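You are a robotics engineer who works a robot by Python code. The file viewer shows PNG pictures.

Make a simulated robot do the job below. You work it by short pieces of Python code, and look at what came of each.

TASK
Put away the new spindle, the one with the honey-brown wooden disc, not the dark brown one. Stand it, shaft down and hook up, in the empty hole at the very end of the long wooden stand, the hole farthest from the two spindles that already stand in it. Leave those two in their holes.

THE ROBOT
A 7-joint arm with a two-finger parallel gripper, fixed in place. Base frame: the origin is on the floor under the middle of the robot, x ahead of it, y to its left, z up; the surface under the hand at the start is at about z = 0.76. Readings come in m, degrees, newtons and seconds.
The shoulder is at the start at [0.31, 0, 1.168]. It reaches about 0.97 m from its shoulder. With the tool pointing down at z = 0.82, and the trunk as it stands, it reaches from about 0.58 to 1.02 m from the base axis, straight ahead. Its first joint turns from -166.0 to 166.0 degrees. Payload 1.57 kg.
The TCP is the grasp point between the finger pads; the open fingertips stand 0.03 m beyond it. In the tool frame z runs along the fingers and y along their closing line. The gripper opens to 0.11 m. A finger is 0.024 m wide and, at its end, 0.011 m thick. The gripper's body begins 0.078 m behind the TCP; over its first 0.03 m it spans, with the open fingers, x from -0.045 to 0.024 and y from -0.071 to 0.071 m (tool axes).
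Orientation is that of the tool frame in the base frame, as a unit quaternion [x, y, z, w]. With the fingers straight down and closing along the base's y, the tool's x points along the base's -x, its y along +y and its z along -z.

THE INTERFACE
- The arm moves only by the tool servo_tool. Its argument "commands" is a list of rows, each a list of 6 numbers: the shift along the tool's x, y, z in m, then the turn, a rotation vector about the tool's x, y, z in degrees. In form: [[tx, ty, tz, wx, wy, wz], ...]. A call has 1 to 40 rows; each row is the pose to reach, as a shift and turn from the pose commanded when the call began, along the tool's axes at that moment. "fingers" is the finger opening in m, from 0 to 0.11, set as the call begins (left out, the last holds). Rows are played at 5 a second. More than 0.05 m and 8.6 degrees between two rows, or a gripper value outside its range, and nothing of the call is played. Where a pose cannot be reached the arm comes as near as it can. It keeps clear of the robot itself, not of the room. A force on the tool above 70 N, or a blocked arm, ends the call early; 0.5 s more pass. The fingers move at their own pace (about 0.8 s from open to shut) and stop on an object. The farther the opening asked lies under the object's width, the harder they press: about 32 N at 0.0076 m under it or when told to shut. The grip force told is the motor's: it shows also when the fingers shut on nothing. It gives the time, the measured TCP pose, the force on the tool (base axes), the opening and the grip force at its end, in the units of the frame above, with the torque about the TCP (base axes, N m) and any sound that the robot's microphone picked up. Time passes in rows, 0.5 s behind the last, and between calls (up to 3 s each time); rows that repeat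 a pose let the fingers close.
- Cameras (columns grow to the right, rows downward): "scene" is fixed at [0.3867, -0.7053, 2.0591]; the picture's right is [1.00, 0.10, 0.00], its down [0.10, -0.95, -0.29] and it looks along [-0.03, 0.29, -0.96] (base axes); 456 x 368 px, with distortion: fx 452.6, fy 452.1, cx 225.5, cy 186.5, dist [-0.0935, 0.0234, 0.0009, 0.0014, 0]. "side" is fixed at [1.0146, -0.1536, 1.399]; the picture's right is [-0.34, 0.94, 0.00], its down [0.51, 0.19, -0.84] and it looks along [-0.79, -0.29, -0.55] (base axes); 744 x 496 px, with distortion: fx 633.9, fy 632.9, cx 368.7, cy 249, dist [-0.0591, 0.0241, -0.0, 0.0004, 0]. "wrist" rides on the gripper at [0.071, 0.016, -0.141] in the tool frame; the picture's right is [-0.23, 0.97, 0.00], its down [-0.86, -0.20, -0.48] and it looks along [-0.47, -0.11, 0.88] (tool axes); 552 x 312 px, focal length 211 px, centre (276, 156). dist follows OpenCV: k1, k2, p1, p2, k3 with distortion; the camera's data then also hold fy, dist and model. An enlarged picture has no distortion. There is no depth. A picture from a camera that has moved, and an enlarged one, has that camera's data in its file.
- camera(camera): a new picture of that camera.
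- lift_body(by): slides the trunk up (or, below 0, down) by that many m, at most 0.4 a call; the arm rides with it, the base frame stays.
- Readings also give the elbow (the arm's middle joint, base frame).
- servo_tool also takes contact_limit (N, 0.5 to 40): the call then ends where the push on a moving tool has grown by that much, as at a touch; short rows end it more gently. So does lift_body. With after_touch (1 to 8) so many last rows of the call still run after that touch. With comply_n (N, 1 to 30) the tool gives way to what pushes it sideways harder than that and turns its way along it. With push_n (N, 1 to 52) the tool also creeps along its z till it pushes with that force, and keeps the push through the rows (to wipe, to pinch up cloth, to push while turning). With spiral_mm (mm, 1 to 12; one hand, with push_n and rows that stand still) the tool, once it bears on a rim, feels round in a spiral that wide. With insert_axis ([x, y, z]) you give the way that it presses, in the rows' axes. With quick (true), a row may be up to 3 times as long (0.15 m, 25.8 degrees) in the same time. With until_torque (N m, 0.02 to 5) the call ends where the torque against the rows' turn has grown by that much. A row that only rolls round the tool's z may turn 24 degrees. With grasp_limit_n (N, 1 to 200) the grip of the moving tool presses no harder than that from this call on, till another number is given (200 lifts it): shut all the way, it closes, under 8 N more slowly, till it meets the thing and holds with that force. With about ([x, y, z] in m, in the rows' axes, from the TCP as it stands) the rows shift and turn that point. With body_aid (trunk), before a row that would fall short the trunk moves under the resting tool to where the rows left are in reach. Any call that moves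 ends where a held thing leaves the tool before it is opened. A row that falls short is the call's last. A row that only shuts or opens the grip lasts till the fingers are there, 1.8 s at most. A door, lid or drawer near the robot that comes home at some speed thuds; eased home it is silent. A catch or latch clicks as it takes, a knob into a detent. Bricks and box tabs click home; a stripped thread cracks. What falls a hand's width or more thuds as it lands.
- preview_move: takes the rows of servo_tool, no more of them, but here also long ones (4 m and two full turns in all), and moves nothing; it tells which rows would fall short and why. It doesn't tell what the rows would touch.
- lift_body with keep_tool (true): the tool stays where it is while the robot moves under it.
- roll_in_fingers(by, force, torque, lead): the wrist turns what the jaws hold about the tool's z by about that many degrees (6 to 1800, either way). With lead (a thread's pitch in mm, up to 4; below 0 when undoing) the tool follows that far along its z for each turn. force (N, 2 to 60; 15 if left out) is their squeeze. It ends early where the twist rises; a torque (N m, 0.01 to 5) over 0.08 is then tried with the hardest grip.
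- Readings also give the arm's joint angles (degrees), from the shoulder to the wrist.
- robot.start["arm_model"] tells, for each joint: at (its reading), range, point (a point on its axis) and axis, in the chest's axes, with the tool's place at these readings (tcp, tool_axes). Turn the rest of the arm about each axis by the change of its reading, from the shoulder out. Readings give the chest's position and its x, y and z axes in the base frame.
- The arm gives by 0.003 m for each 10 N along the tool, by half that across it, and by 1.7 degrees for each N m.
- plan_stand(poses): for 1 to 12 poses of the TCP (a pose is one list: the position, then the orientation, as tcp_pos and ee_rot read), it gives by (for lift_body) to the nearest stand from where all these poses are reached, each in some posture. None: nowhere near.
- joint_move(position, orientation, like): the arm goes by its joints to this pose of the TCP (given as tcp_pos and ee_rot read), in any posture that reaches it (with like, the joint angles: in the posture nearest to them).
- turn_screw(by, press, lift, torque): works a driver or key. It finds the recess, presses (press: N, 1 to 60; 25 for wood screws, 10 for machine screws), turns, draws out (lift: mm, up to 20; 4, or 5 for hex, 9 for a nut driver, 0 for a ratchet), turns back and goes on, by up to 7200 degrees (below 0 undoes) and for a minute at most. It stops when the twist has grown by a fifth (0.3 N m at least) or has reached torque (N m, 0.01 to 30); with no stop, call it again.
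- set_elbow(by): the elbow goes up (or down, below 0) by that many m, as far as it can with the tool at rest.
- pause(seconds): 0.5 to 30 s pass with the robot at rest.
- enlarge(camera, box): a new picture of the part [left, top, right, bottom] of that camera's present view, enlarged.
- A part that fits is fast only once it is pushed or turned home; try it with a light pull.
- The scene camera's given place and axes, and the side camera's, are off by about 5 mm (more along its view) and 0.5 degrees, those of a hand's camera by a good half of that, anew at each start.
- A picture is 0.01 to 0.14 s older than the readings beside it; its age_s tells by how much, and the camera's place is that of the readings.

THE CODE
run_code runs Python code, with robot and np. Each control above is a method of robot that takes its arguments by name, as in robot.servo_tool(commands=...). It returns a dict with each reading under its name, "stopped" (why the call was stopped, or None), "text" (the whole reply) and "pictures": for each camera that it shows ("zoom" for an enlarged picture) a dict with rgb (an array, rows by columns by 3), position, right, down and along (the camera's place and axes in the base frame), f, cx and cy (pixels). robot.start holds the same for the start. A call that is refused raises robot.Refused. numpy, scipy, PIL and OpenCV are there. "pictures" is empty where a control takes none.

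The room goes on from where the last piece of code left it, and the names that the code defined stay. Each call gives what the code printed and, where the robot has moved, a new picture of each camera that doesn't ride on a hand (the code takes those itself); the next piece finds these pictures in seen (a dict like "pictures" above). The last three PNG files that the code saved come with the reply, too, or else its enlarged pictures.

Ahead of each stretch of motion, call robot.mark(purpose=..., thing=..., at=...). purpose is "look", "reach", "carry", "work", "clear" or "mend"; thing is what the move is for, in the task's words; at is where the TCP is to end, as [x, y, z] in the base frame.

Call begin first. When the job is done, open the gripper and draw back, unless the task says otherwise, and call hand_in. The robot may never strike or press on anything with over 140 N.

Request:
begin()

```text
The code runs in /workdir/runs/start0.
clock: 0.0
tcp_pos: [0.4569, -0.3561, 1.0912]
ee_rot: [0.0, 1.0, 0.0, 0.001]
contact_force: [-0.7, -0.1, -0.4]
moment: [0.0, 0.0, 0.0]
opening: 0.11
gripper_force: 0.0
joint angles: [119.2, 89.3, -60.5, 121.7, 105.9, -115.2, 5.8]
elbow: [0.1518, -0.3489, 1.1829]
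trunk travel left (down, up): [-0.343, 0.267]
chest position: [0.3098, -0.0015, 1.1671]
chest axes: [[1.0, 0.0002, -0.0002], [-0.0002, 1.0, 0.0008], [0.0002, -0.0008, 1.0]]
at 0 s; pictures: scene, side
```

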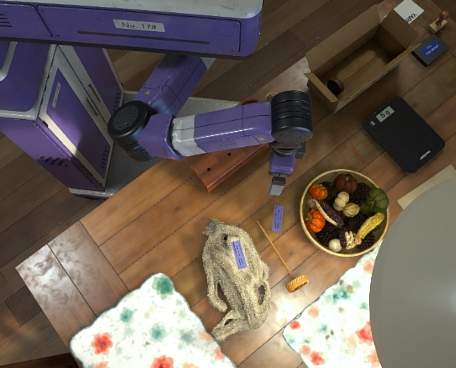

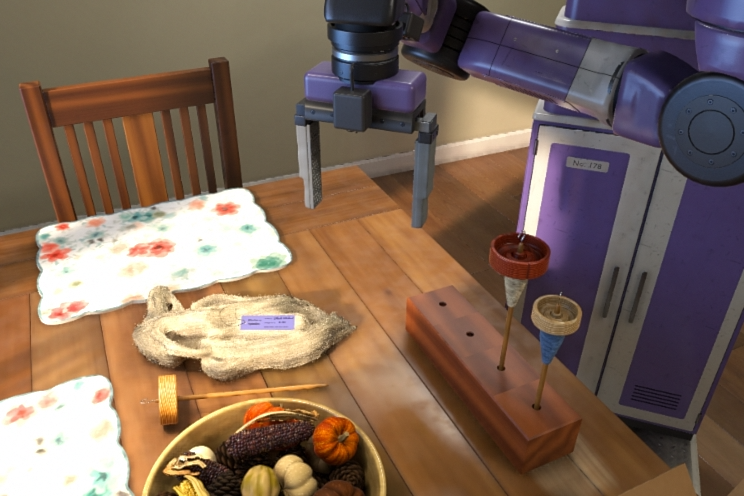

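```python
from PIL import Image
import cv2
print({k:v for k,v in robot.start.items() if k not in ('pictures','text')})
def save(p,name): Image.fromarray(p['rgb']).save(name)
z1=robot.enlarge(camera='side',box=[120,330,350,460])['pictures']['zoom']
z2=robot.enlarge(camera='side',box=[390,220,600,480])['pictures']['zoom']
z3=robot.enlarge(camera='scene',box=[230,190,340,310])['pictures']['zoom']
for i,z in enumerate((z1,z2,z3)):
    save(z,f'z{i+1}.png'); print({k:(v if k!='rgb' else v.shape) for k,v in z.items()})
```

```text
{'stopped': None, 'clock': 0.0, 'tcp_pos': [0.4569, -0.3561, 1.0912], 'ee_rot': [0.0, 1.0, 0.0, 0.001], 'contact_force': [-0.7, -0.1, -0.4], 'moment': [0.0, 0.0, 0.0], 'opening': 0.11, 'gripper_force': 0.0, 'joint angles': [119.2, 89.3, -60.5, 121.7, 105.9, -115.2, 5.8], 'elbow': [0.1518, -0.3489, 1.1829], 'trunk travel left (down, up)': [-0.343, 0.267], 'chest position': [0.3098, -0.0015, 1.1671], 'chest axes': [[1.0, 0.0002, -0.0002], [-0.0002, 1.0, 0.0008], [0.0002, -0.0008, 1.0]], 'arm_model': {'at': [119.22, 89.27, -60.54, 121.67, 105.87, -115.17, 5.82], 'range': [[-164.0, 164.0], [-84.0, 124.0], [-147.0, 147.0], [2.0, 147.0], [-164.0, 164.0], [-115.0, 115.0], [-172.0, 172.0]], 'point': [[-0.0003, 0.001, 0.1008], [-0.0002, 0.0009, 0.0008], [-0.0561, -0.099, -0.0006], [-0.1578, -0.3485, 0.0149], [-0.0609, -0.3753, 0.0704], [0.1462, -0.3541, 0.1682], [0.1462, -0.3542, 0.0982]], 'axis': [[0.0002, -0.0008, -1.0], [-0.8727, 0.4882, -0.0005], [-0.4882, -0.8727, -0.0122], [-0.4348, 0.231, 0.8704], [0.9004, 0.0921, 0.4253], [0.1015, -0.9948, 0.0006], [0.0001, -0.0006, -1.0]], 'slides': [False, False, False, False, False, False, False], 'tcp': [0.1463, -0.3543, -0.0748], 'tool_axes': [[-1.0, -0.0001, -0.0001], [-0.0001, 1.0, -0.0006], [0.0001, -0.0006,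 -1.0]]}}
{'position': array([ 1.0146, -0.1536,  1.399 ]), 'right': array([-0.3414,  0.9399,  0.    ]), 'down': array([ 0.5127,  0.1862, -0.8381]), 'along': array([-0.7878, -0.2861, -0.5455]), 'f': 2017.9, 'cx': 803.5, 'cy': -220.7, 'age_s': 0.102, 'rgb': (500, 744, 3)}
{'position': array([ 1.0146, -0.1536,  1.399 ]), 'right': array([-0.3414,  0.9399,  0.    ]), 'down': array([ 0.5127,  0.1862, -0.8381]), 'along': array([-0.7878, -0.2861, -0.5455]), 'f': 1201.7, 'cx': 129.4, 'cy': 55.4, 'age_s': 0.102, 'rgb': (500, 744, 3)}
{'position': array([ 0.3867, -0.7053,  2.0591]), 'right': array([0.9951, 0.0991, 0.    ]), 'down': array([ 0.095 , -0.9533, -0.2866]), 'along': array([-0.0284,  0.2852, -0.958 ]), 'f': 1386.6, 'cx': 43.7, 'cy': -10.7, 'age_s': 0.091, 'rgb': (373, 456, 3)}
at 0 s; pictures: z1.png, z2.png, z3.png
```

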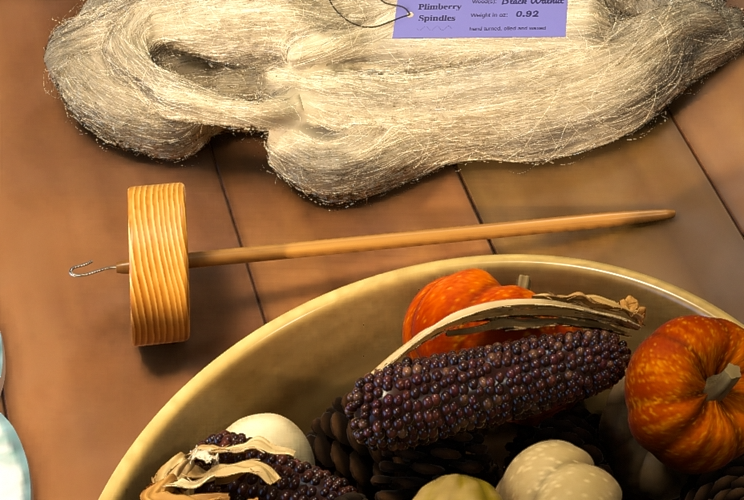

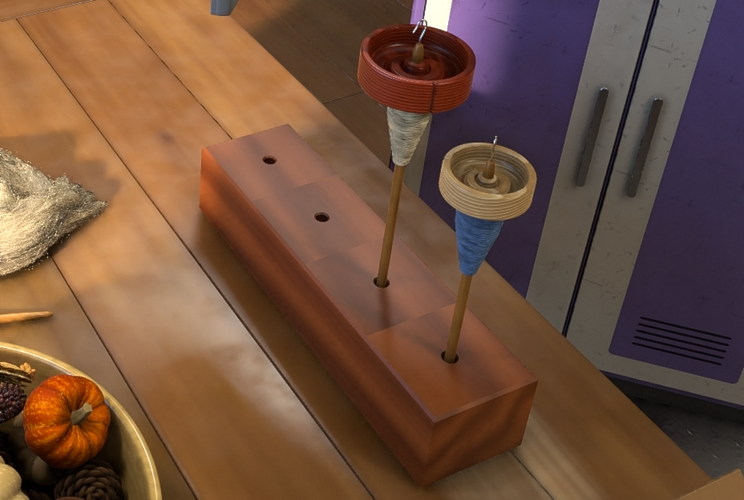

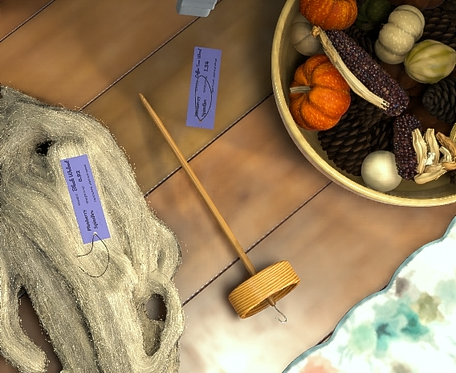

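```python
z4=robot.enlarge(camera='scene',box=[180,130,270,205])['pictures']['zoom']
z5=robot.enlarge(camera='scene',box=[300,10,420,120])['pictures']['zoom']
w0=robot.camera(camera='wrist')['pictures']['wrist']
for n,z in (('z4',z4),('z5',z5),('w0',w0)):
    save(z,n+'.png'); print({k:(v if k!='rgb' else v.shape) for k,v in z.items()})
```

```text
{'position': array([ 0.3867, -0.7053,  2.0591]), 'right': array([0.9951, 0.0991, 0.    ]), 'down': array([ 0.095 , -0.9533, -0.2866]), 'along': array([-0.0284,  0.2852, -0.958 ]), 'f': 2241.9, 'cx': 230.4, 'cy': 280.7, 'age_s': 0.091, 'rgb': (373, 456, 3)}
{'position': array([ 0.3867, -0.7053,  2.0591]), 'right': array([0.9951, 0.0991, 0.    ]), 'down': array([ 0.095 , -0.9533, -0.2866]), 'along': array([-0.0284,  0.2852, -0.958 ]), 'f': 1460.7, 'cx': -215.9, 'cy': 588.1, 'age_s': 0.091, 'rgb': (373, 456, 3)}
{'position': array([ 0.3864, -0.3393,  1.2313]), 'right': array([0.2273, 0.9738, 0.0018]), 'down': array([ 0.8552, -0.2006,  0.4778]), 'along': array([ 0.4656, -0.1071, -0.8784]), 'f': 210.9, 'cx': 276.0, 'cy': 156.0, 'age_s': 0.113, 'rgb': (312, 552, 3)}
at 0 s; pictures: z4.png, z5.png, w0.png
```

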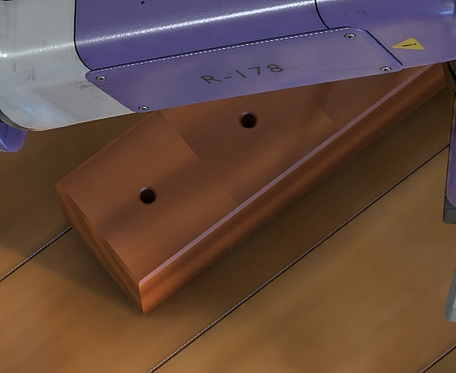

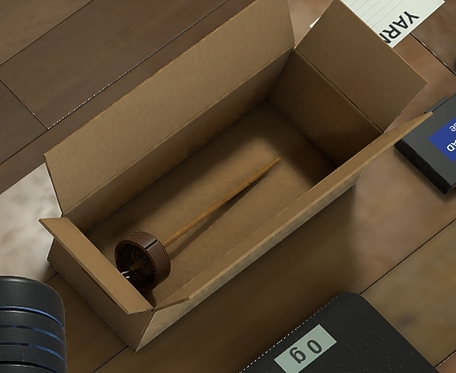

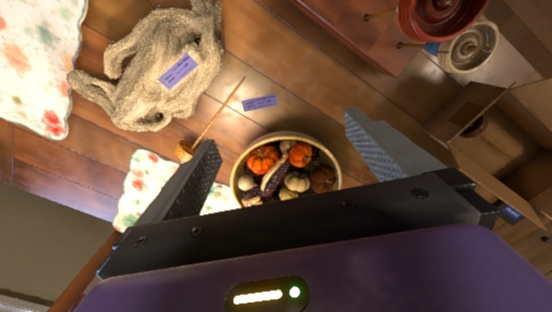

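```python
from scipy.spatial.transform import Rotation as R
np.set_printoptions(precision=4,suppress=True)
def ray(p,u,v):
    d=np.array(p['along'])+np.array(p['right'])*(u-p['cx'])/p['f']+np.array(p['down'])*(v-p['cy'])/p['f']
    return np.array(p['position']),d/np.linalg.norm(d)
def tri(*obs):
    A=np.zeros((3,3));b=np.zeros(3);rs=[ray(*o) for o in obs]
    for o,d in rs:
        M=np.eye(3)-np.outer(d,d);A+=M;b+=M@o
    x=np.linalg.solve(A,b)
    return x,[round(float(np.linalg.norm(np.cross(x-o,d))),4) for o,d in rs]
def onz(p,u,v,z):
    o,d=ray(p,u,v);return o+d*(z-o[2])/d[2]
def proj(p,x):
    d=np.array(x)-np.array(p['position']);zz=d@np.array(p['along'])
    return np.array([p['cx']+p['f']*(d@np.array(p['right']))/zz,p['cy']+p['f']*(d@np.array(p['down']))/zz])
print('tip',tri((z1,675,213),(z3,140,94)),tri((z1,675,213),(z3,140,94),(w0,245,77)))
print('nub',tri((z1,117,268),(z3,274,305)))
print('hook',tri((z1,70,272),(z3,284,322)))
print('h1',tri((z2,269,160),(z4,148,195)))
print('h2',tri((z2,321,217),(z4,248,120)))
print('corner top',tri((z2,202,149),(z4,139,282)))
print('corner bottom',tri((z2,200,207),(z4,144,315)))
print('corner top 2',tri((z2,288,124),(z4,55,185)))
z6=robot.enlarge(camera='side',box=[410,275,500,345])['pictures']['zoom'];save(z6,'z6.png')
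z7=robot.enlarge(camera='side',box=[480,340,570,420])['pictures']['zoom'];save(z7,'z7.png')
z8=robot.enlarge(camera='wrist',box=[150,60,290,175])['pictures']['zoom'];save(z8,'z8.png')
```

```text
tip (array([ 0.4497, -0.4168,  0.7742]), [0.0003, 0.0003]) (array([ 0.4432, -0.4171,  0.7676]), [0.0028, 0.0069, 0.0077])
nub (array([ 0.5802, -0.6005,  0.8039]), [0.0014, 0.0014])
hook (array([ 0.5896, -0.6147,  0.806 ]), [0.001, 0.001])
h1 (array([ 0.2995, -0.2975,  0.836 ]), [0.0031, 0.0031])
h2 (array([ 0.3522, -0.2463,  0.8371]), [0.0029, 0.0029])
corner top (array([ 0.3003, -0.3498,  0.8336]), [0.0036, 0.0036])
corner bottom (array([ 0.3005, -0.351 ,  0.7746]), [0.0019, 0.0019])
corner top 2 (array([ 0.245 , -0.2957,  0.8327]), [0.0031, 0.0031])
at 0 s; pictures: z6.png, z7.png, z8.png
```

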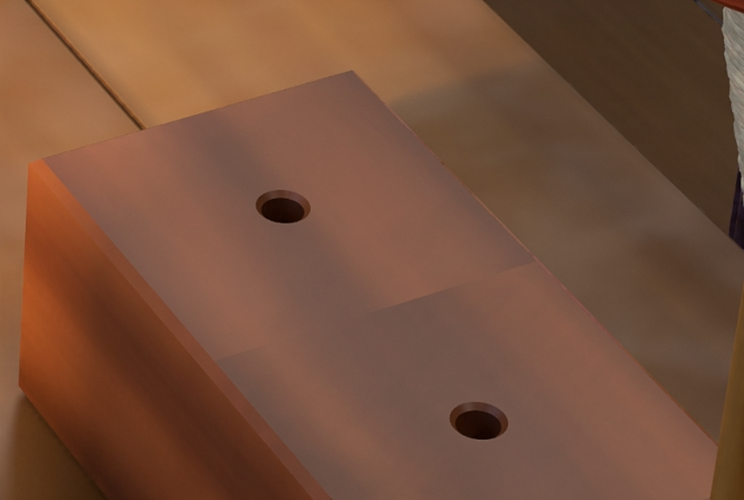

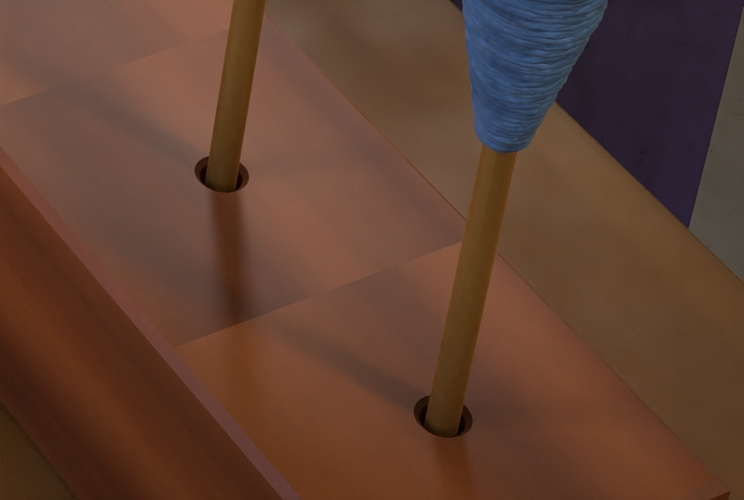

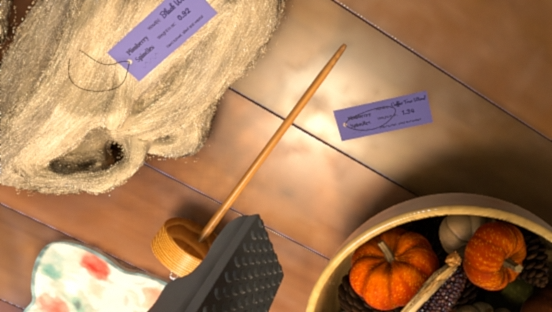

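```python
from scipy.optimize import least_squares
from scipy.spatial.transform import Slerp
am=robot.start['arm_model']
q0=np.array(am['at']);rng=np.array(am['range']);P=np.array(am['point']);AX=np.array(am['axis'])
chest=np.array(robot.start['chest position'])
def fk(q,dz=0,allp=False):
    Rm=np.eye(3);t=np.zeros(3);pts=[]
    for i in range(7):
        pts.append(Rm@P[i]+t+chest+[0,0,dz])
        Ri=R.from_rotvec(AX[i]/np.linalg.norm(AX[i])*np.radians(q[i]-q0[i])).as_matrix()
        t=t+Rm@(P[i]-Ri@P[i]);Rm=Rm@Ri
    p=Rm@np.array(am['tcp'])+t+chest+[0,0,dz]
    Rt=Rm@np.array(am['tool_axes']).T
    return (p,Rt,np.array(pts)) if allp else (p,Rt)
def ik(p,Rt,qs,dz=0,w=1e-5):
    def f(q):
        pp,RR=fk(q,dz)
        return np.r_[pp-p,0.3*R.from_matrix(RR@Rt.T).as_rotvec(),w*(q-qs)]
    s=least_squares(f,np.clip(qs,rng[:,0]+.01,rng[:,1]-.01),bounds=(rng[:,0],rng[:,1]))
    return s.x,np.linalg.norm(s.fun[:6])
tip=np.array([0.447,-0.417,0.767]);nub=np.array([0.578,-0.6005,0.797])
a=(nub-tip)/np.linalg.norm(nub-tip);print(a,np.linalg.norm(nub-tip))
def frame(x,z):
    z=np.array(z,float);z/=np.linalg.norm(z);x=np.array(x,float);x=x-z*(x@z);x/=np.linalg.norm(x)
    return np.c_[x,np.cross(z,x),z]
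p_start=np.array(robot.start['tcp_pos']);R_start=R.from_quat(robot.start['ee_rot']).as_matrix()
def seg(p1,R1,p2,R2,n):
    sl=Slerp([0,1],R.from_matrix([R1,R2]))
    return [(p1+(p2-p1)*s,sl(s).as_matrix()) for s in np.linspace(0,1,n+1)[1:]]
hole=np.array([0.297,-0.2975,0.83])
for sgn in (-1,1):
  Rg=frame(sgn*a,[0,0,-1]);pg=tip+a*0.16;pg[2]=0.80
  for yaw in (-20,0,20,45,135,180):
    at=Rg.T@a
    h=np.array([np.cos(np.radians(yaw)),np.sin(np.radians(yaw)),0])
    Rf=frame(h,[0,0,1])@frame([0,0,1],at).T
    pf=hole+[0,0,0.18]
    path=seg(p_start,R_start,pg+[0,0,.1],Rg,10)+seg(pg+[0,0,.1],Rg,pg,Rg,2)+seg(pg,Rg,pg+[0,0,.1],Rg,2)+seg(pg+[0,0,.1],Rg,pf,Rf,20)+seg(pf,Rf,pf-[0,0,.07],Rf,2)
    q=q0.copy();Q=[];E=[]
    for p,Rt in path:
        q,e=ik(p,Rt,q);Q.append(q);E.append(e)
    Q=np.array(Q)
    print(sgn,yaw,'rot',round(np.degrees(R.from_matrix(Rf@Rg.T).magnitude())),'maxerr',round(max(E),4),'grasp',Q[11].round(),'final',Q[-1].round(),'elbow',fk(Q[-1],0,True)[2][3],'wrist',fk(Q[-1],0,True)[2][5])
```

```text
[ 0.576  -0.8068  0.1319] 0.22744944493227504
-1 -20 rot 88 maxerr 0.0085 grasp [105.  71. -85.  79.  71. -91.  28.] final [ 164.    0.  -27.  130.  102. -115.  -49.] elbow [ 0.2806 -0.0271  0.7863] wrist [ 0.0727 -0.2202  0.9745]
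-1 0 rot 96 maxerr 0.0237 grasp [105.  71. -85.  79.  71. -91.  28.] final [ 164.   14.  -41.  118.  113. -115.  -52.] elbow [ 0.2002 -0.0583  0.8048] wrist [ 0.0638 -0.3145  0.9829]
-1 20 rot 106 maxerr 0.0217 grasp [105.  71. -85.  79.  71. -91.  28.] final [ 164.   30.  -59.  106.  124. -115.  -61.] elbow [ 0.1203 -0.0889  0.8462] wrist [ 0.0811 -0.3989  0.9816]
-1 45 rot 122 maxerr 0.0 grasp [105.  71. -85.  79.  71. -91.  28.] final [ 160.   53.  -83.   96.  139. -115.  -83.] elbow [ 0.0352 -0.1414  0.9398] wrist [ 0.1267 -0.4678  0.972 ]
-1 135 rot 173 maxerr 0.1033 grasp [105.  71. -85.  79.  71. -91.  28.] final [  97.  109. -147.   91.  134. -115.  172.] elbow [ 0.282  -0.372   1.2596] wrist [ 0.4492 -0.5173  1.001 ]
-1 180 rot 140 maxerr 0.0976 grasp [105.  71. -85.  79.  71. -91.  28.] final [  85.  116. -147.  114.  113. -107.  172.] elbow [ 0.3605 -0.354   1.3079] wrist [ 0.5393 -0.3681  1.0184]
1 -20 rot 88 maxerr 0.1778 grasp [ 105.   73.  -87.   79.   72.  -90. -152.] final [ 131.   20.    7.  147.  114. -115. -172.] elbow [ 0.1958 -0.1239  0.823 ] wrist [ 0.1025 -0.1881  1.1441]
1 0 rot 96 maxerr 0.0324 grasp [ 105.   73.  -87.   79.   72.  -90. -152.] final [ 161.  109. -146.  118.   24.   62. -153.] elbow [-0.0358 -0.14    1.2597] wrist [ 0.0561 -0.2974  0.9721]
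1 20 rot 106 maxerr 0.219 grasp [ 105.   73.  -87.   79.   72.  -90. -152.] final [ 119.   23.    8.  135.  136. -115. -172.] elbow [ 0.2156 -0.1603  0.8321] wrist [ 0.1091 -0.28    1.1326]
1 45 rot 122 maxerr 0.2399 grasp [ 105.   73.  -87.   79.   72.  -90. -152.] final [ 106.   24.   11.  126.  153. -115. -172.] elbow [ 0.2504 -0.181   0.8346] wrist [ 0.1443 -0.3538  1.1081]
1 135 rot 173 maxerr 0.0 grasp [ 105.   73.  -87.   79.   72.  -90. -152.] final [  96.  107. -147.   98.  138. -112.   16.] elbow [ 0.2907 -0.3752  1.2481] wrist [ 0.4674 -0.4678  0.9721]
1 180 rot 140 maxerr 0.0 grasp [ 105.   73.  -87.   79.   72.  -90. -152.] final [  86.  107. -143.  121.  112. -112.   20.] elbow [ 0.3574 -0.3719  1.2511] wrist [ 0.5379 -0.2974  0.9721]
at 0 s; pictures: none, as the robot has not moved
```

```python
ah=np.array([a[0],a[1],0]);ah/=np.linalg.norm(ah)
mid=rng.mean(1);half=(rng[:,1]-rng[:,0])/2
def ik2(p,Rt,qs,dz=0):
    def f(q):
        pp,RR=fk(q,dz)
        m=np.maximum(0,20-np.minimum(q-rng[:,0],rng[:,1]-q))
        return np.r_[pp-p,0.3*R.from_matrix(RR@Rt.T).as_rotvec(),1e-5*(q-qs),1e-5*m]
    s=least_squares(f,np.clip(qs,rng[:,0]+.01,rng[:,1]-.01),bounds=(rng[:,0],rng[:,1]),max_nfev=25)
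    return s.x,np.linalg.norm(s.fun[:6])
for lean in (0,20):
  zt=np.array([0,0,-1])*np.cos(np.radians(lean))-ah*np.sin(np.radians(lean))
  Rg=frame(-a,zt);pg=tip+a*0.15;pg[2]=0.80
  for dz in (0,):
   q=q0.copy()
   for p,Rt in seg(p_start,R_start,pg+[0,0,.1],Rg,5)+seg(pg+[0,0,.1],Rg,pg,Rg,1): q,e=ik2(p,Rt,q,dz)
   qg=q.copy();print('lean',lean,'dz',dz,'grasp',qg.round(),round(e,4))
   for yaw in (0,30,50,70,90):
    at=Rg.T@a
    h=np.array([np.cos(np.radians(yaw)),np.sin(np.radians(yaw)),0])
    Rf=frame(h,[0,0,1])@frame([0,0,1],at).T
    pf=hole+[0,0,0.18]
    path=seg(pg,Rg,pg+[0,0,.1],Rg,1)+seg(pg+[0,0,.1],Rg,pf,Rf,10)+seg(pf,Rf,pf-[0,0,.08],Rf,1)
    q=qg.copy();Q=[];E=[]
    for p,Rt in path:
        q,e=ik2(p,Rt,q,dz);Q.append(q);E.append(e)
    Q=np.array(Q)
    print('  ',yaw,'rot',round(np.degrees(R.from_matrix(Rf@Rg.T).magnitude())),'maxerr',round(max(E),4),'above',Q[-2].round(),'final',Q[-1].round(),'elbow',fk(Q[-1],dz,True)[2][3],'wrist',fk(Q[-1],dz,True)[2][5])
```

```text
lean 0 dz 0 grasp [106.  77. -93.  82.  78. -85.  31.] 0.0
   0 rot 96 maxerr 0.0289 above [ 162.   19.  -36.  123.  120. -112.  -41.] final [ 164.   14.  -42.  116.  111. -115.  -53.] elbow [ 0.2024 -0.0579  0.8041] wrist [ 0.0653 -0.3188  0.9746]
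   30 rot 112 maxerr 0.0143 above [ 162.   41.  -63.  107.  137. -112.  -60.] final [ 164.   39.  -71.  100.  130. -115.  -71.] elbow [ 0.0801 -0.1039  0.8784] wrist [ 0.0962 -0.4325  0.9664]
   50 rot 125 maxerr 0.0 above [ 156.   58.  -78.   99.  148. -115.  -77.] final [ 157.   58.  -89.   93.  141. -115.  -90.] elbow [ 0.027  -0.1616  0.9645] wrist [ 0.1422 -0.482   0.962 ]
   70 rot 139 maxerr 0.0 above [ 144.   85. -105.   94.  159. -115. -110.] final [ 142.   80. -111.   88.  151. -114. -117.] elbow [ 0.0392 -0.2608  1.0883] wrist [ 0.2147 -0.5239  0.962 ]
   90 rot 153 maxerr 0.0 above [ 121.  108. -135.   93.  163. -115. -145.] final [ 121.   98. -135.   87.  156. -113. -145.] elbow [ 0.1384 -0.343   1.1913] wrist [ 0.2971 -0.5384  0.962 ]
lean 20 dz 0 grasp [  91.   82. -102.   53.   97.  -95.   17.] 0.0
   0 rot 96 maxerr 0.0341 above [ 164.   31.  -44.  130.  114. -112.  -37.] final [ 164.   24.  -49.  125.  103. -115.  -47.] elbow [ 0.1439 -0.078   0.8307] wrist [ 0.0954 -0.3257  1.0593]
   30 rot 112 maxerr 0.0076 above [ 164.   55.  -68.  115.  130. -107.  -63.] final [ 164.   43.  -69.  111.  118. -115.  -68.] elbow [ 0.0575 -0.1099  0.9003] wrist [ 0.1153 -0.4126  1.0452]
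   50 rot 125 maxerr 0.0 above [ 156.   67.  -76.  108.  138. -111.  -79.] final [ 158.   64.  -86.  105.  129. -109.  -89.] elbow [ 0.004  -0.1619  1.0014] wrist [ 0.1586 -0.4625  1.0425]
   70 rot 139 maxerr 0.0 above [ 148.   79.  -87.  103.  142. -115.  -97.] final [ 148.   76.  -96.  100.  134. -112. -106.] elbow [ 0.0176 -0.2302  1.0721] wrist [ 0.2234 -0.4999  1.0425]
   90 rot 153 maxerr 0.0 above [ 138.   95. -101.  102.  144. -115. -120.] final [ 136.   89. -109.   99.  136. -111. -125.] elbow [ 0.0613 -0.2925  1.1511] wrist [ 0.297  -0.5129  1.0425]
at 0 s; pictures: none, as the robot has not moved
```

```python
cmd_p=p_start.copy();cmd_R=R_start.copy()
def rows(path,p0=None,R0=None):
    p0=cmd_p if p0 is None else p0;R0=cmd_R if R0 is None else R0
    return [[float(v) for v in np.r_[R0.T@(p-p0),np.degrees(R.from_matrix(R0.T@Rt).as_rotvec())]] for p,Rt in path]
for lean in (0,10,20):
  zt=np.array([0,0,-1])*np.cos(np.radians(lean))-ah*np.sin(np.radians(lean))
  Rg=frame(-a,zt);pg=tip+a*0.15;pg[2]=0.80
  for yaw in (30,45,60,80):
    at=Rg.T@a
    h=np.array([np.cos(np.radians(yaw)),np.sin(np.radians(yaw)),0])
    Rf=frame(h,[0,0,1])@frame([0,0,1],at).T
    pf=hole+[0,0,0.18]
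    path=seg(p_start,R_start,pg+[0,0,.1],Rg,4)+seg(pg+[0,0,.1],Rg,pg,Rg,1)+seg(pg,Rg,pg+[0,0,.1],Rg,1)+seg(pg+[0,0,.1],Rg,pf,Rf,14)+seg(pf,Rf,pf-[0,0,.08],Rf,2)+seg(pf-[0,0,.08],Rf,pf-[0,0,.08]-h*0.09,Rf,2)
    r=robot.preview_move(commands=rows(path))
    print(lean,yaw,r['text'])
```

```text
0 30 would fall short: row 22, 23, 24 (row 22: joint 1, 6 at its end (1 is at the shoulder); short by 0.038 m and 0.0 degrees; another posture of the arm reaches the last pose; with body_aid the robot looks for a place from which the rows are in reach)
0 45 every row is in reach
0 60 would fall short: row 24 (row 24: joint 5, 6 at its end (1 is at the shoulder); short by 0.013 m and 0.0 degrees; another posture of the arm reaches the last pose; with body_aid the robot looks for a place from which the rows are in reach)
0 80 would fall short: row 24 (row 24: joint 5, 6 at its end (1 is at the shoulder); short by 0.048 m and 0.0 degrees; no clear posture reaches the last pose from here; it does with the tool turned by [-11.0, 0.0, -10.0] degrees about the base axes; with body_aid the robot looks for a place from which the rows are in reach)
10 30 would fall short: row 22, 23, 24 (row 22: joint 1, 6 at its end (1 is at the shoulder); short by 0.03 m and 0.0 degrees; another posture of the arm reaches the last pose; with body_aid the robot looks for a place from which the rows are in reach)
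10 45 every row is in reach
10 60 every row is in reach
10 80 every row is in reach
20 30 would fall short: row 22, 23, 24 (row 22: joint 1, 6 at its end (1 is at the shoulder); short by 0.019 m and 0.0 degrees; another posture of the arm reaches the last pose; with body_aid the robot looks for a place from which the rows are in reach)
20 45 every row is in reach
20 60 every row is in reach
20 80 every row is in reach
at 0 s; pictures: scene, side
```

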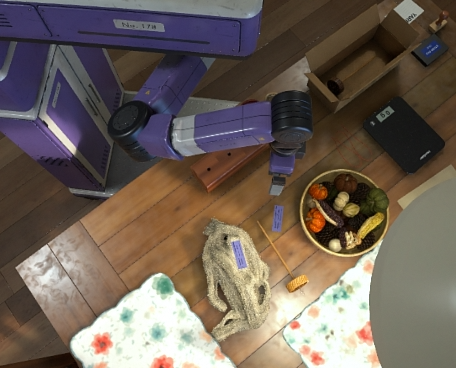

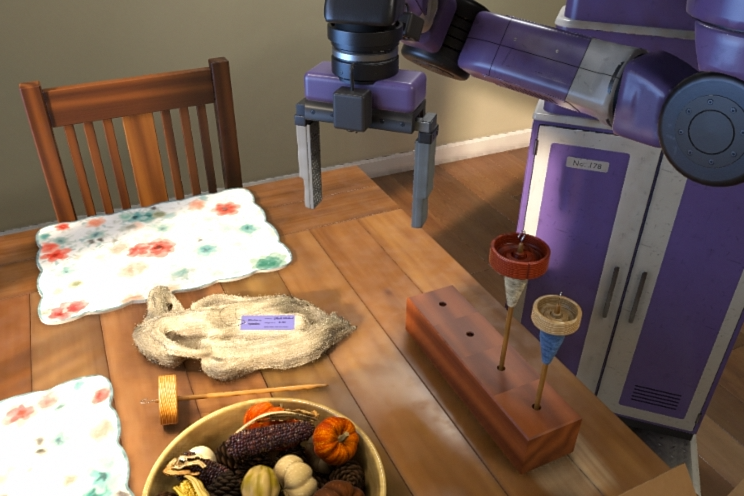

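```python
def zoom(cam,u,v,k=6):
    W,H={'side':(744,496),'scene':(456,368),'wrist':(552,312)}[cam]
    w,h=W/k/2,H/k/2
    u=min(max(u,w),W-w);v=min(max(v,h),H-h)
    return robot.enlarge(camera=cam,box=[int(u-w),int(v-h),int(u+w),int(v+h)])['pictures']['zoom']
sF=zoom('side',365,195,5);save(sF,'a.png')
cF=zoom('scene',272,205,6);save(cF,'b.png')
wA=zoom('wrist',255,92,6)
wB=zoom('wrist',180,72,6)
wC=zoom('wrist',390,45,3)
wD=zoom('wrist',195,148,6)
Image.fromarray(np.vstack([np.hstack([wA['rgb'],wB['rgb']]),np.hstack([wC['rgb'],wD['rgb']])])).save('c.png')
for sy in (-1,1):
  for sx in (-1,1):
    for yy in (0.055,0.066):
        x=p_start+R_start@np.array([sx*0.012,sy*yy,0.03]);print(sx,sy,yy,proj(sF,x).round(),proj(cF,x).round(),proj(wD,x).round(),proj(w0,x).round())
```

```text
-1 -1 0.055 [137. 318.] [239. 113.] [429. 228.] [220. 160.]
-1 -1 0.066 [ 91. 309.] [237. 141.] [362. 242.] [209. 162.]
1 -1 0.055 [180. 269.] [176. 107.] [371.  89.] [211. 137.]
1 -1 0.066 [135. 261.] [174. 135.] [301. 104.] [199. 139.]
-1 1 0.055 [622. 407.] [ 258. -154.] [1145.   78.] [340. 135.]
-1 1 0.066 [673. 416.] [ 259. -179.] [1222.   62.] [353. 132.]
1 1 0.055 [654. 353.] [ 197. -159.] [1130.  -81.] [337. 109.]
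1 1 0.066 [704. 361.] [ 199. -185.] [1212.  -99.] [351. 105.]
at 0 s; pictures: a.png, b.png, c.png
```

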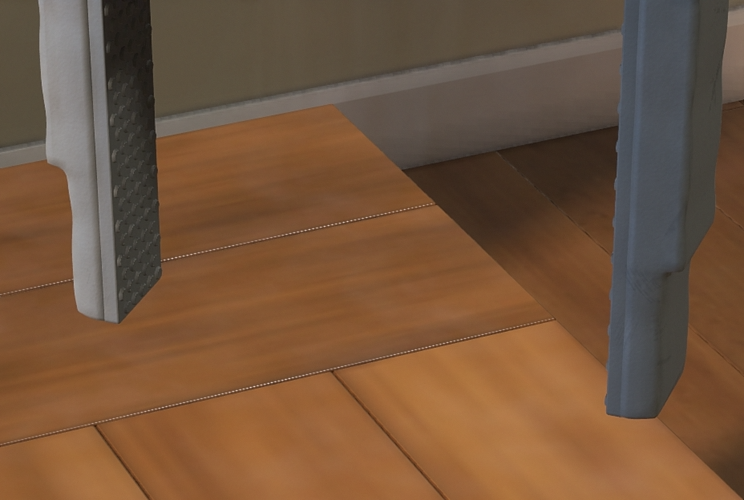

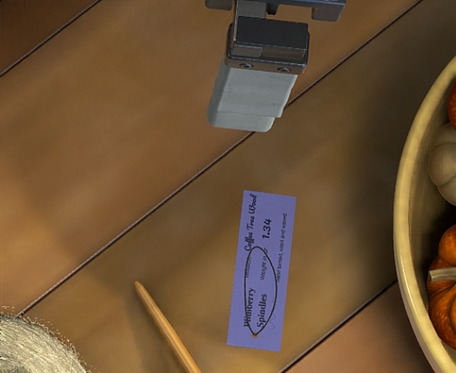

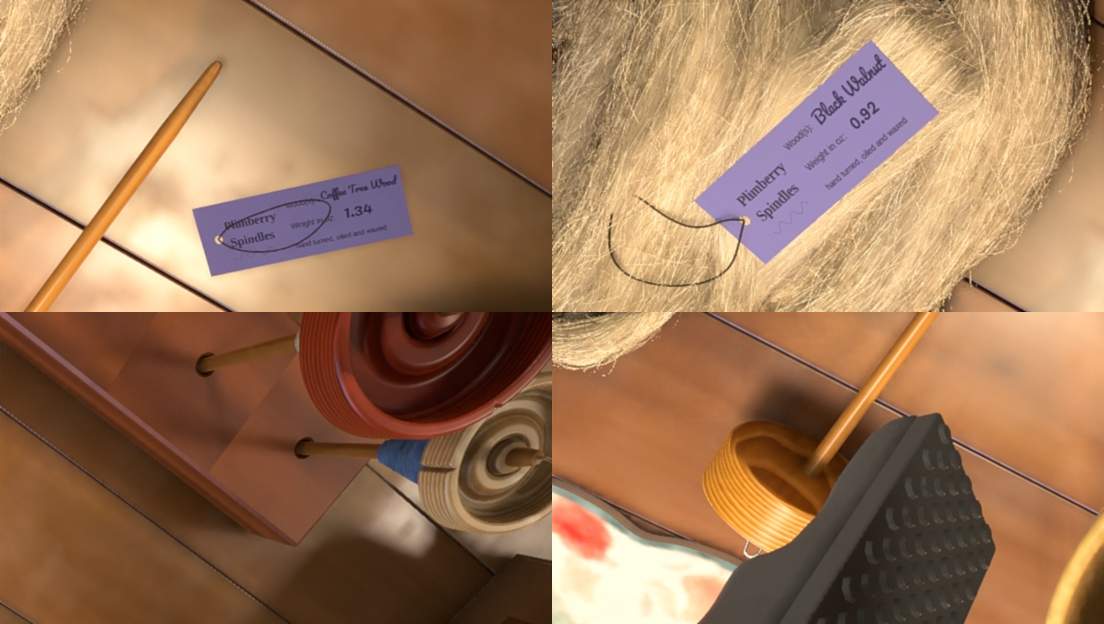

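```python
sL=zoom('side',285,352,5)
cL=zoom('scene',255,250,6)
cT=zoom('scene',50,245,4)
sC=zoom('side',550,440,6)
cD=zoom('scene',295,280,6)
save(sL,'a.png');Image.fromarray(np.hstack([cL['rgb'],cT['rgb'],cD['rgb']])).save('b.png');save(sC,'c.png')
```

```text
at 0 s; pictures: a.png, b.png, c.png
```

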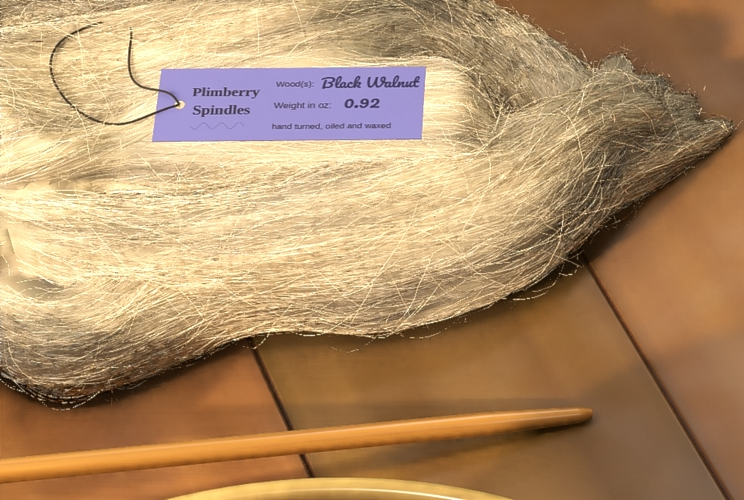

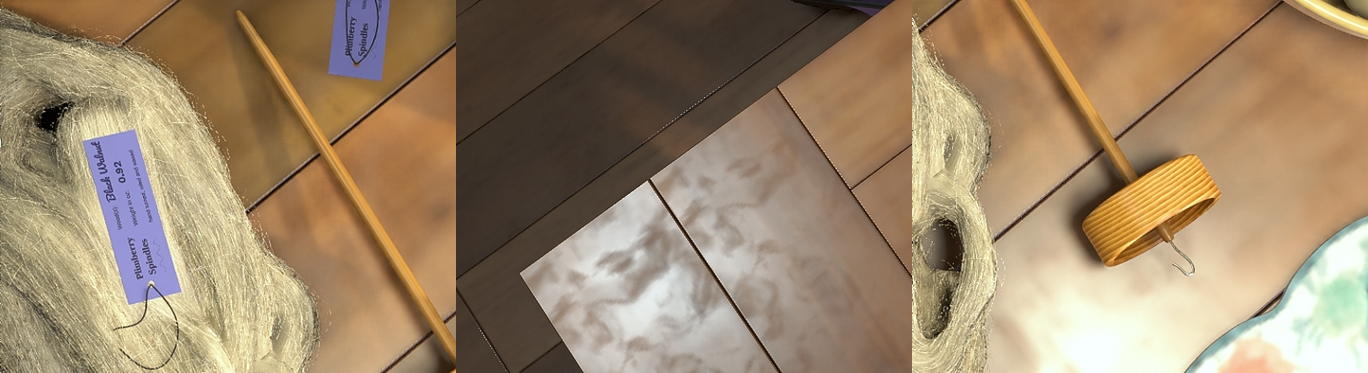

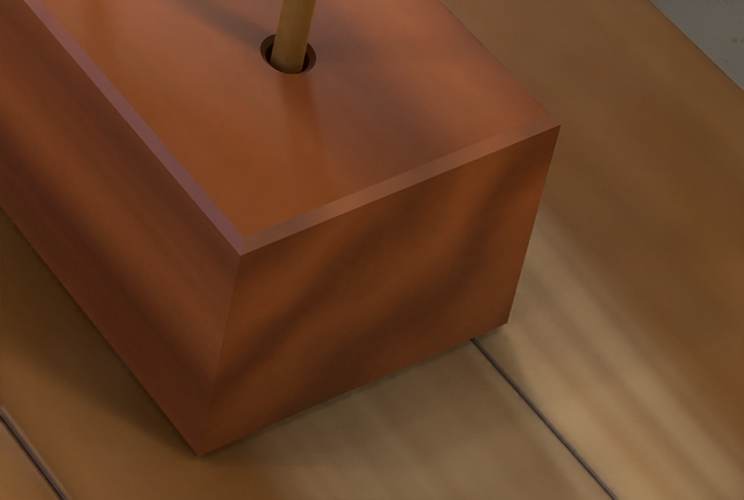

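```python
# observations: name -> list of (cam, pic, u, v)
S,C,W='side','scene','wrist'
OBS={
'tip':[(S,sL,592,415),(C,cF,136,282),(C,cL,238,11),(W,wA,219,62)],
'L1':[(S,sL,162,69),(C,cL,128,304),(W,wB,694-552,201)],
'L2':[(S,sL,426,67),(C,cL,83,141),(W,wB,871-552,40)],
'L3':[(S,sL,422,139),(C,cL,135,129),(W,wB,938-552,113)],
'L4':[(S,sL,152,142),(C,cL,179,292),(W,wB,765-552,264)],
'tM1':[(C,cF,227,344),(W,wA,193,210)],
'tM2':[(C,cF,244,190),(W,wA,398,165)],
'tM3':[(C,cF,296,196),(W,wA,413,234)],
'tM4':[(C,cF,279,351),(W,wA,212,276)],
'h1':[(S,z6,283.5,206.5),(C,z4,148,195)],
'h2':[(S,z6,479,421),(C,z4,248.5,120)],
'h3':[(S,z7,222,174),(W,wC,205,365-312)],
'h4':[(S,z7,443,416),(W,wC,304,448-312)],
'tc0':[(S,sF,333,104),(C,cT,520-456,273)],
'tc1':[(S,sF,436,204),(C,cT,650-456,179)],
'tc2':[(S,sF,555,319),(C,cT,777-456,87)],
'tc3':[(S,sF,331,371),(C,cT,851-456,189)],
'sc':[(S,sC,241,254),(W,wC,296,546-312)],
'tsb':[(S,z6,19,387),(C,z4,144,315)],
'nub':[(S,z1,117,268),(C,cD,1170-912,240)],
}
def tool2base(x,p=p_start,Rt=R_start): return p+Rt@np.array(x)
KN=[(S,sF,119,323,tool2base([-.012,-.055,.03])),(S,sF,162,273,tool2base([.012,-.055,.03])),(S,sF,607,414,tool2base([-.012,.055,.03])),
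    (C,cF,240,129,tool2base([0,-.066,.03])),
    (W,wD,938-552,413-312,tool2base([.012,-.055,.03])),(W,wD,996-552,550-312,tool2base([-.012,-.055,.03]))]
CI={S:0,C:1,W:2}
def corr(cam,p,th):
    t=th[6*CI[cam]:6*CI[cam]+6]
    M=np.c_[p['right'],p['down'],p['along']]
    M2=M@R.from_rotvec(t[3:]).as_matrix()
    q=dict(p);q['position']=np.array(p['position'])+M@t[:3];q['right'],q['down'],q['along']=M2.T
    return q
def ba(verbose=True):
    names=list(OBS)
    X0=np.array([tri(*[(p,u,v) for c,p,u,v in OBS[n]])[0] for n in names])
    sig=np.r_[[.004,.004,.008]+[.006]*3,[.004,.004,.008]+[.006]*3,[.002,.002,.004]+[.0035]*3]
    def f(x):
        th=x[:18];zt=x[18];zs=x[19];X=x[20:].reshape(-1,3);r=[th/sig]
        for n,xx in zip(names,X):
            for c,p,u,v in OBS[n]: r.append((proj(corr(c,p,th),xx)-[u,v])/1.2)
            if n[0]=='t' and not n.startswith('tip'): r.append([(xx[2]-zt)/0.0007])
            if n[0]=='h': r.append([(xx[2]-zs)/0.0003])
        for c,p,u,v,xx in KN:
            s=0.001*p['f']/np.linalg.norm(xx-p['position'])
            r.append((proj(corr(c,p,th),xx)-[u,v])/s)
        return np.concatenate(r)
    s=least_squares(f,np.r_[np.zeros(18),.76,.82,X0.ravel()],x_scale=0.001)
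    sd=np.sqrt(np.diag(np.linalg.inv(s.jac.T@s.jac)))
    X=dict(zip(names,s.x[20:].reshape(-1,3)))
    if verbose:
        print('rms',np.sqrt(np.mean(s.fun**2)),np.abs(s.fun).max());print(s.x[:18].reshape(3,6));print('table',s.x[18],sd[18],'stand',s.x[19])
        for n,e in zip(names,sd[20:].reshape(-1,3)):print(n,X[n],e)
    return s.x[:18],s.x[18],X
th,ztab,X=ba()
```

```text
rms 0.4208459505641598 1.7366729335334725
[[ 0.0025  0.0021 -0.002   0.0048  0.0021 -0.0019]
 [-0.0021  0.0017  0.0041 -0.0025 -0.0104 -0.0103]
 [-0.0022 -0.0015  0.0036 -0.0012 -0.005   0.004 ]]
table 0.760633679396769 0.0022140502498712643 stand 0.82473994310879
tip [ 0.4347 -0.4188  0.7612] [0.0009 0.0009 0.002 ]
L1 [ 0.3961 -0.571   0.814 ] [0.001  0.0012 0.0017]
L2 [ 0.3674 -0.4989  0.8128] [0.001  0.001  0.0017]
L3 [ 0.3905 -0.4897  0.8063] [0.0009 0.001  0.0017]
L4 [ 0.4191 -0.5622  0.8068] [0.0009 0.0012 0.0018]
tM1 [ 0.4815 -0.444   0.7605] [0.0009 0.0009 0.0023]
tM2 [ 0.4833 -0.3667  0.7606] [0.0009 0.0009 0.0023]
tM3 [ 0.509  -0.3671  0.7606] [0.001  0.0009 0.0023]
tM4 [ 0.5068 -0.4447  0.7605] [0.001  0.001  0.0023]
h1 [ 0.282  -0.2986  0.8248] [0.0014 0.001  0.0017]
h2 [ 0.3349 -0.246   0.8247] [0.0012 0.0012 0.0017]
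h3 [ 0.3882 -0.1933  0.8247] [0.0011 0.0013 0.0017]
h4 [ 0.4411 -0.1407  0.8248] [0.0011 0.0016 0.0017]
tc0 [-0.2476 -0.6365  0.7604] [0.0045 0.0025 0.0024]
tc1 [-0.1665 -0.5568  0.7606] [0.0039 0.0021 0.0023]
tc2 [-0.0851 -0.4761  0.7606] [0.0035 0.0018 0.0023]
tc3 [-0.0129 -0.5478  0.7606] [0.0031 0.0018 0.0023]
sc [ 0.495  -0.1425  0.8226] [0.0012 0.0015 0.0018]
tsb [ 0.2832 -0.3533  0.7613] [0.0015 0.001  0.0021]
nub [ 0.5696 -0.6033  0.7945] [0.0011 0.0015 0.0019]
at 0 s; pictures: none, as the robot has not moved
```

```python
tip=X['tip'].copy();tip[2]=0.7622;nub=X['nub'].copy();a=(nub-tip)/np.linalg.norm(nub-tip)
ah=np.array([a[0],a[1],0]);ah/=np.linalg.norm(ah);hole=X['h1'].copy()
lean=15
zt=np.array([0,0,-1])*np.cos(np.radians(lean))-ah*np.sin(np.radians(lean))
Rg=frame(-a,zt);sg=0.155
pg=tip+a*sg-0.0135*zt
ppre=pg-0.06*zt
print(pg,ppre,'low corner',(pg+Rg@[-.012,0,.03])[2],(pg+Rg@[.012,0,.03])[2])
def ease(n):
    t=np.linspace(0,1,n+1)[1:];return 0.5-0.5*np.cos(np.pi*t)
def bez(ps,s):
    ps=[np.array(p,float) for p in ps]
    while len(ps)>1: ps=[ps[i]*(1-s)+ps[i+1]*s for i in range(len(ps)-1)]
    return ps[0]
def steps(path):
    pp=[(cmd_p,cmd_R)]+list(path)
    return max(np.linalg.norm(pp[i+1][0]-pp[i][0]) for i in range(len(path))),max(np.degrees(R.from_matrix(pp[i][1].T@pp[i+1][1]).magnitude()) for i in range(len(path)))
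def go(path,**kw):
    global cmd_p,cmd_R,last
    last=robot.servo_tool(commands=rows(path),**kw)
    if last['stopped'] is None: cmd_p,cmd_R=path[-1][0].copy(),path[-1][1].copy()
    else: cmd_p,cmd_R=np.array(last['tcp_pos']),R.from_quat(last['ee_rot']).as_matrix()
    print(last['text']);return last
sl=Slerp([0,1],R.from_matrix([R_start,Rg]))
path=[(bez([p_start,ppre-0.09*zt,ppre],s),sl(min(1,s/0.95)).as_matrix()) for s in ease(17)]
print(steps(path),robot.preview_move(commands=rows(path))['text'])
robot.mark(purpose='reach',thing='the new spindle with the honey-brown disc',at=[float(v) for v in pg])
r=go(path,fingers=0.045)
w1=robot.camera(camera='wrist')['pictures']['wrist'];save(w1,'a.png')
print(cmd_p,R.from_matrix(cmd_R).as_quat())
```

```text
[ 0.5274 -0.5455  0.7969] [ 0.5365 -0.558   0.8549] low corner 0.7648488610284316 0.7710605181108922
(np.float64(0.03491517515682129), np.float64(5.414857674871751)) every row is in reach
clock: 4.4
tcp_pos: [0.5358, -0.5571, 0.8558]
ee_rot: [0.45, 0.883, 0.058, -0.118]
contact_force: [0.7, -0.5, -0.2]
moment: [-0.01, -0.01, 0.01]
opening: 0.0445
gripper_force: 0.1
joint angles: [93.9, 85.8, -96.3, 58.4, 94.3, -96.8, 18.7]
elbow: [0.3212, -0.3819, 1.136]
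joints allow a turn about the tool's z of: [150.0, -190.0]
trunk travel left (down, up): [-0.343, 0.267]
chest position: [0.3099, 0.0001, 1.1685]
chest axes: [[1.0, 0.0, -0.0004], [0.0, 1.0, 0.001], [0.0004, -0.001, 1.0]]
[ 0.5365 -0.558   0.8549] [ 0.4487  0.8841  0.0591 -0.1164]
at 4 s; pictures: scene, side, a.png
```

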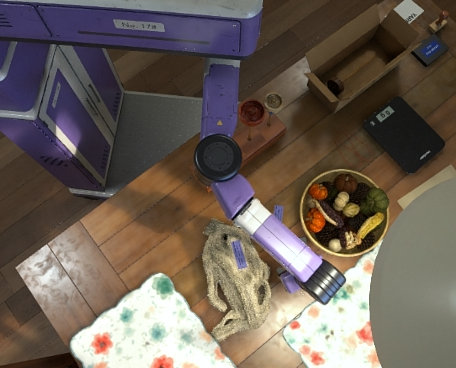

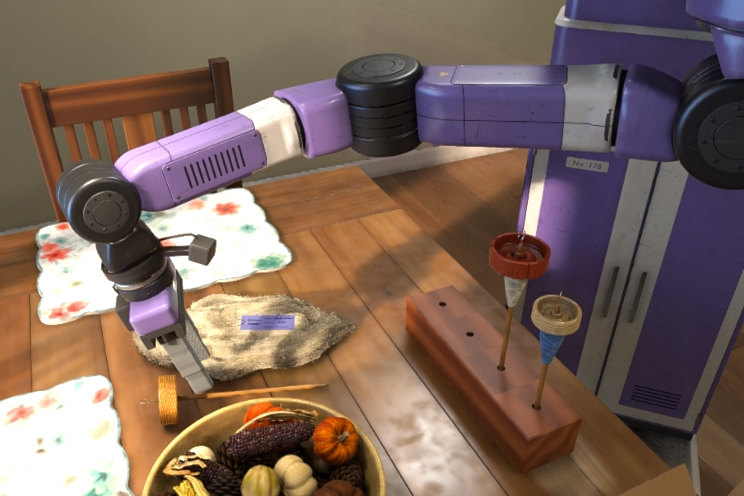

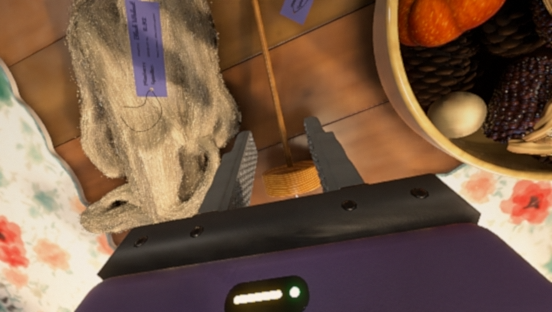

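```python
p1=np.array(last['tcp_pos']);R1=R.from_quat(last['ee_rot']).as_matrix()
wE=zoom('wrist',282,152,3);wF=zoom('wrist',280,26,6);wG=zoom('wrist',150,85,6)
sG=zoom('side',190,390,6)
def ov(cam,p,pts):
    im=p['rgb'].copy()
    for x in pts:
        u,v=proj(corr(cam,p,th),x);cv2.circle(im,(int(round(u)),int(round(v))),2,(0,255,0),-1)
    return im
pts=[tip+a*s for s in np.arange(0,0.24,0.02)]+[X[k] for k in ('tM1','tM4','L1','L4')]+[tool2base([sx*.012,sy*.02225,.03],p1,R1) for sx in(-1,1) for sy in (-1,1)]
Image.fromarray(np.vstack([np.hstack([ov(W,wE,pts),wF['rgb']]),np.hstack([wG['rgb'],ov(W,wF,pts)])])).save('a.png')
Image.fromarray(ov(S,sG,pts)).save('b.png')
print([proj(corr(W,wF,th),X[k])+[552,0] for k in ('tM1','tM4')],[proj(corr(W,wG,th),X[k])+[0,312] for k in ('L1','L4')])
```

```text
[array([817.269 ,  84.3846]), array([949.9854, 149.8754])] [array([190.7134, 537.9228]), array([372.3515, 544.8557])]
at 4 s; pictures: a.png, b.png
```

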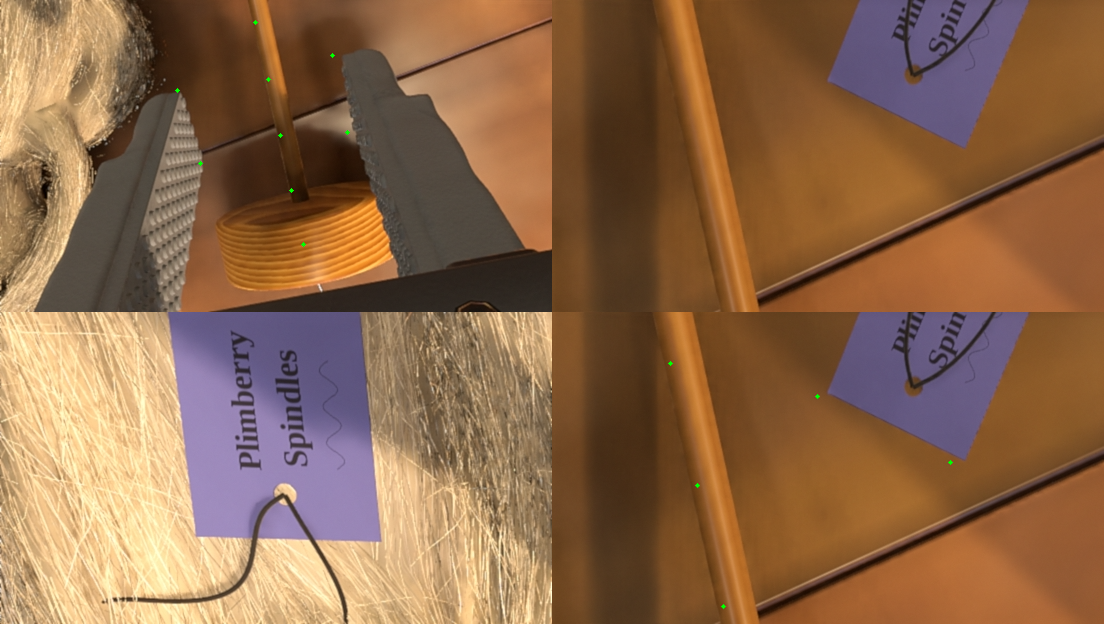

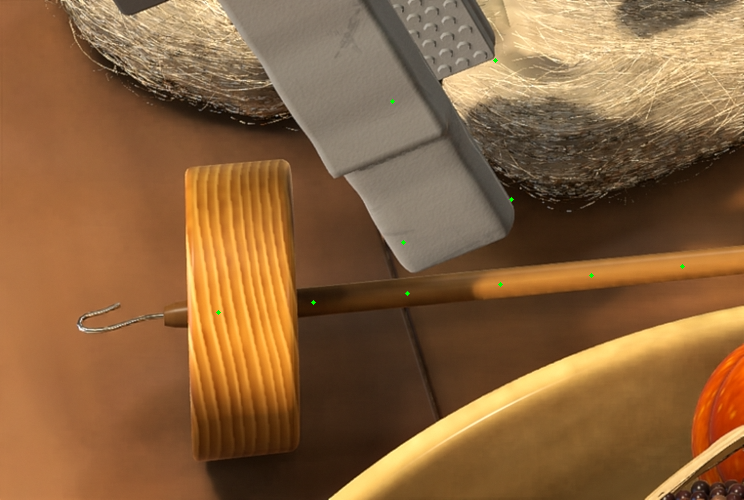

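```python
OBS['tM1'].append((W,wF,828-552,81));OBS['tM4'].append((W,wF,965-552,148))
OBS['L1'].append((W,wG,196,536-312));OBS['L4'].append((W,wG,381,542-312))
OBS['nub'].append((S,sG,165,317))
KN+=[(W,wE,180,93,tool2base([.012,-.0228,.03],p1,R1)),(W,wE,343,56,tool2base([.012,.0228,.03],p1,R1)),(S,sG,495,59,tool2base([.012,-.0228,.03],p1,R1))]
th,ztab,X=ba()
cH=zoom('scene',262,125,6);save(cH,'a.png')
print([proj(corr(C,cH,th),X[k]) for k in ('h3','h4','sc')])
```

```text
rms 0.4805720715025568 2.1209168440051136
[[ 0.0041  0.0015  0.0004  0.0037 -0.0006 -0.002 ]
 [-0.0028  0.0011  0.0084 -0.0036 -0.0091 -0.0127]
 [-0.0041 -0.002   0.0047 -0.0035 -0.0012  0.0026]]
table 0.761105292689571 0.0009820631237697638 stand 0.8250519934607321
tip [ 0.4357 -0.4191  0.7622] [0.0005 0.0005 0.0009]
L1 [ 0.3975 -0.5708  0.8148] [0.0005 0.0004 0.0008]
L2 [ 0.3687 -0.499   0.8136] [0.0005 0.0005 0.0008]
L3 [ 0.3918 -0.4898  0.8071] [0.0005 0.0005 0.0008]
L4 [ 0.4205 -0.5618  0.8076] [0.0004 0.0004 0.0008]
tM1 [ 0.4823 -0.4442  0.761 ] [0.0005 0.0005 0.001 ]
tM2 [ 0.4841 -0.3671  0.7611] [0.0007 0.0006 0.0012]
tM3 [ 0.5097 -0.3674  0.7611] [0.0007 0.0006 0.0012]
tM4 [ 0.508  -0.4447  0.7608] [0.0005 0.0005 0.001 ]
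h1 [ 0.2831 -0.2996  0.8251] [0.0008 0.0008 0.0009]
h2 [ 0.3358 -0.2471  0.825 ] [0.0008 0.0008 0.0009]
h3 [ 0.3885 -0.1945  0.825 ] [0.0008 0.0008 0.0009]
h4 [ 0.4412 -0.142   0.8251] [0.0009 0.0008 0.0009]
tc0 [-0.2431 -0.6374  0.7608] [0.0021 0.0018 0.0012]
tc1 [-0.1626 -0.5578  0.761 ] [0.0019 0.0016 0.0012]
tc2 [-0.0817 -0.4772  0.761 ] [0.0016 0.0015 0.0011]
tc3 [-0.0098 -0.5485  0.7611] [0.0015 0.0013 0.0011]
sc [ 0.4949 -0.1436  0.823 ] [0.0011 0.0008 0.0011]
tsb [ 0.2845 -0.3542  0.7619] [0.0009 0.0008 0.001 ]
nub [ 0.5704 -0.6026  0.7956] [0.0006 0.0007 0.0009]
[array([150.2862, 275.3306]), array([267.0587, 187.9382]), array([375.1521, 203.9373])]
at 4 s; pictures: a.png
```

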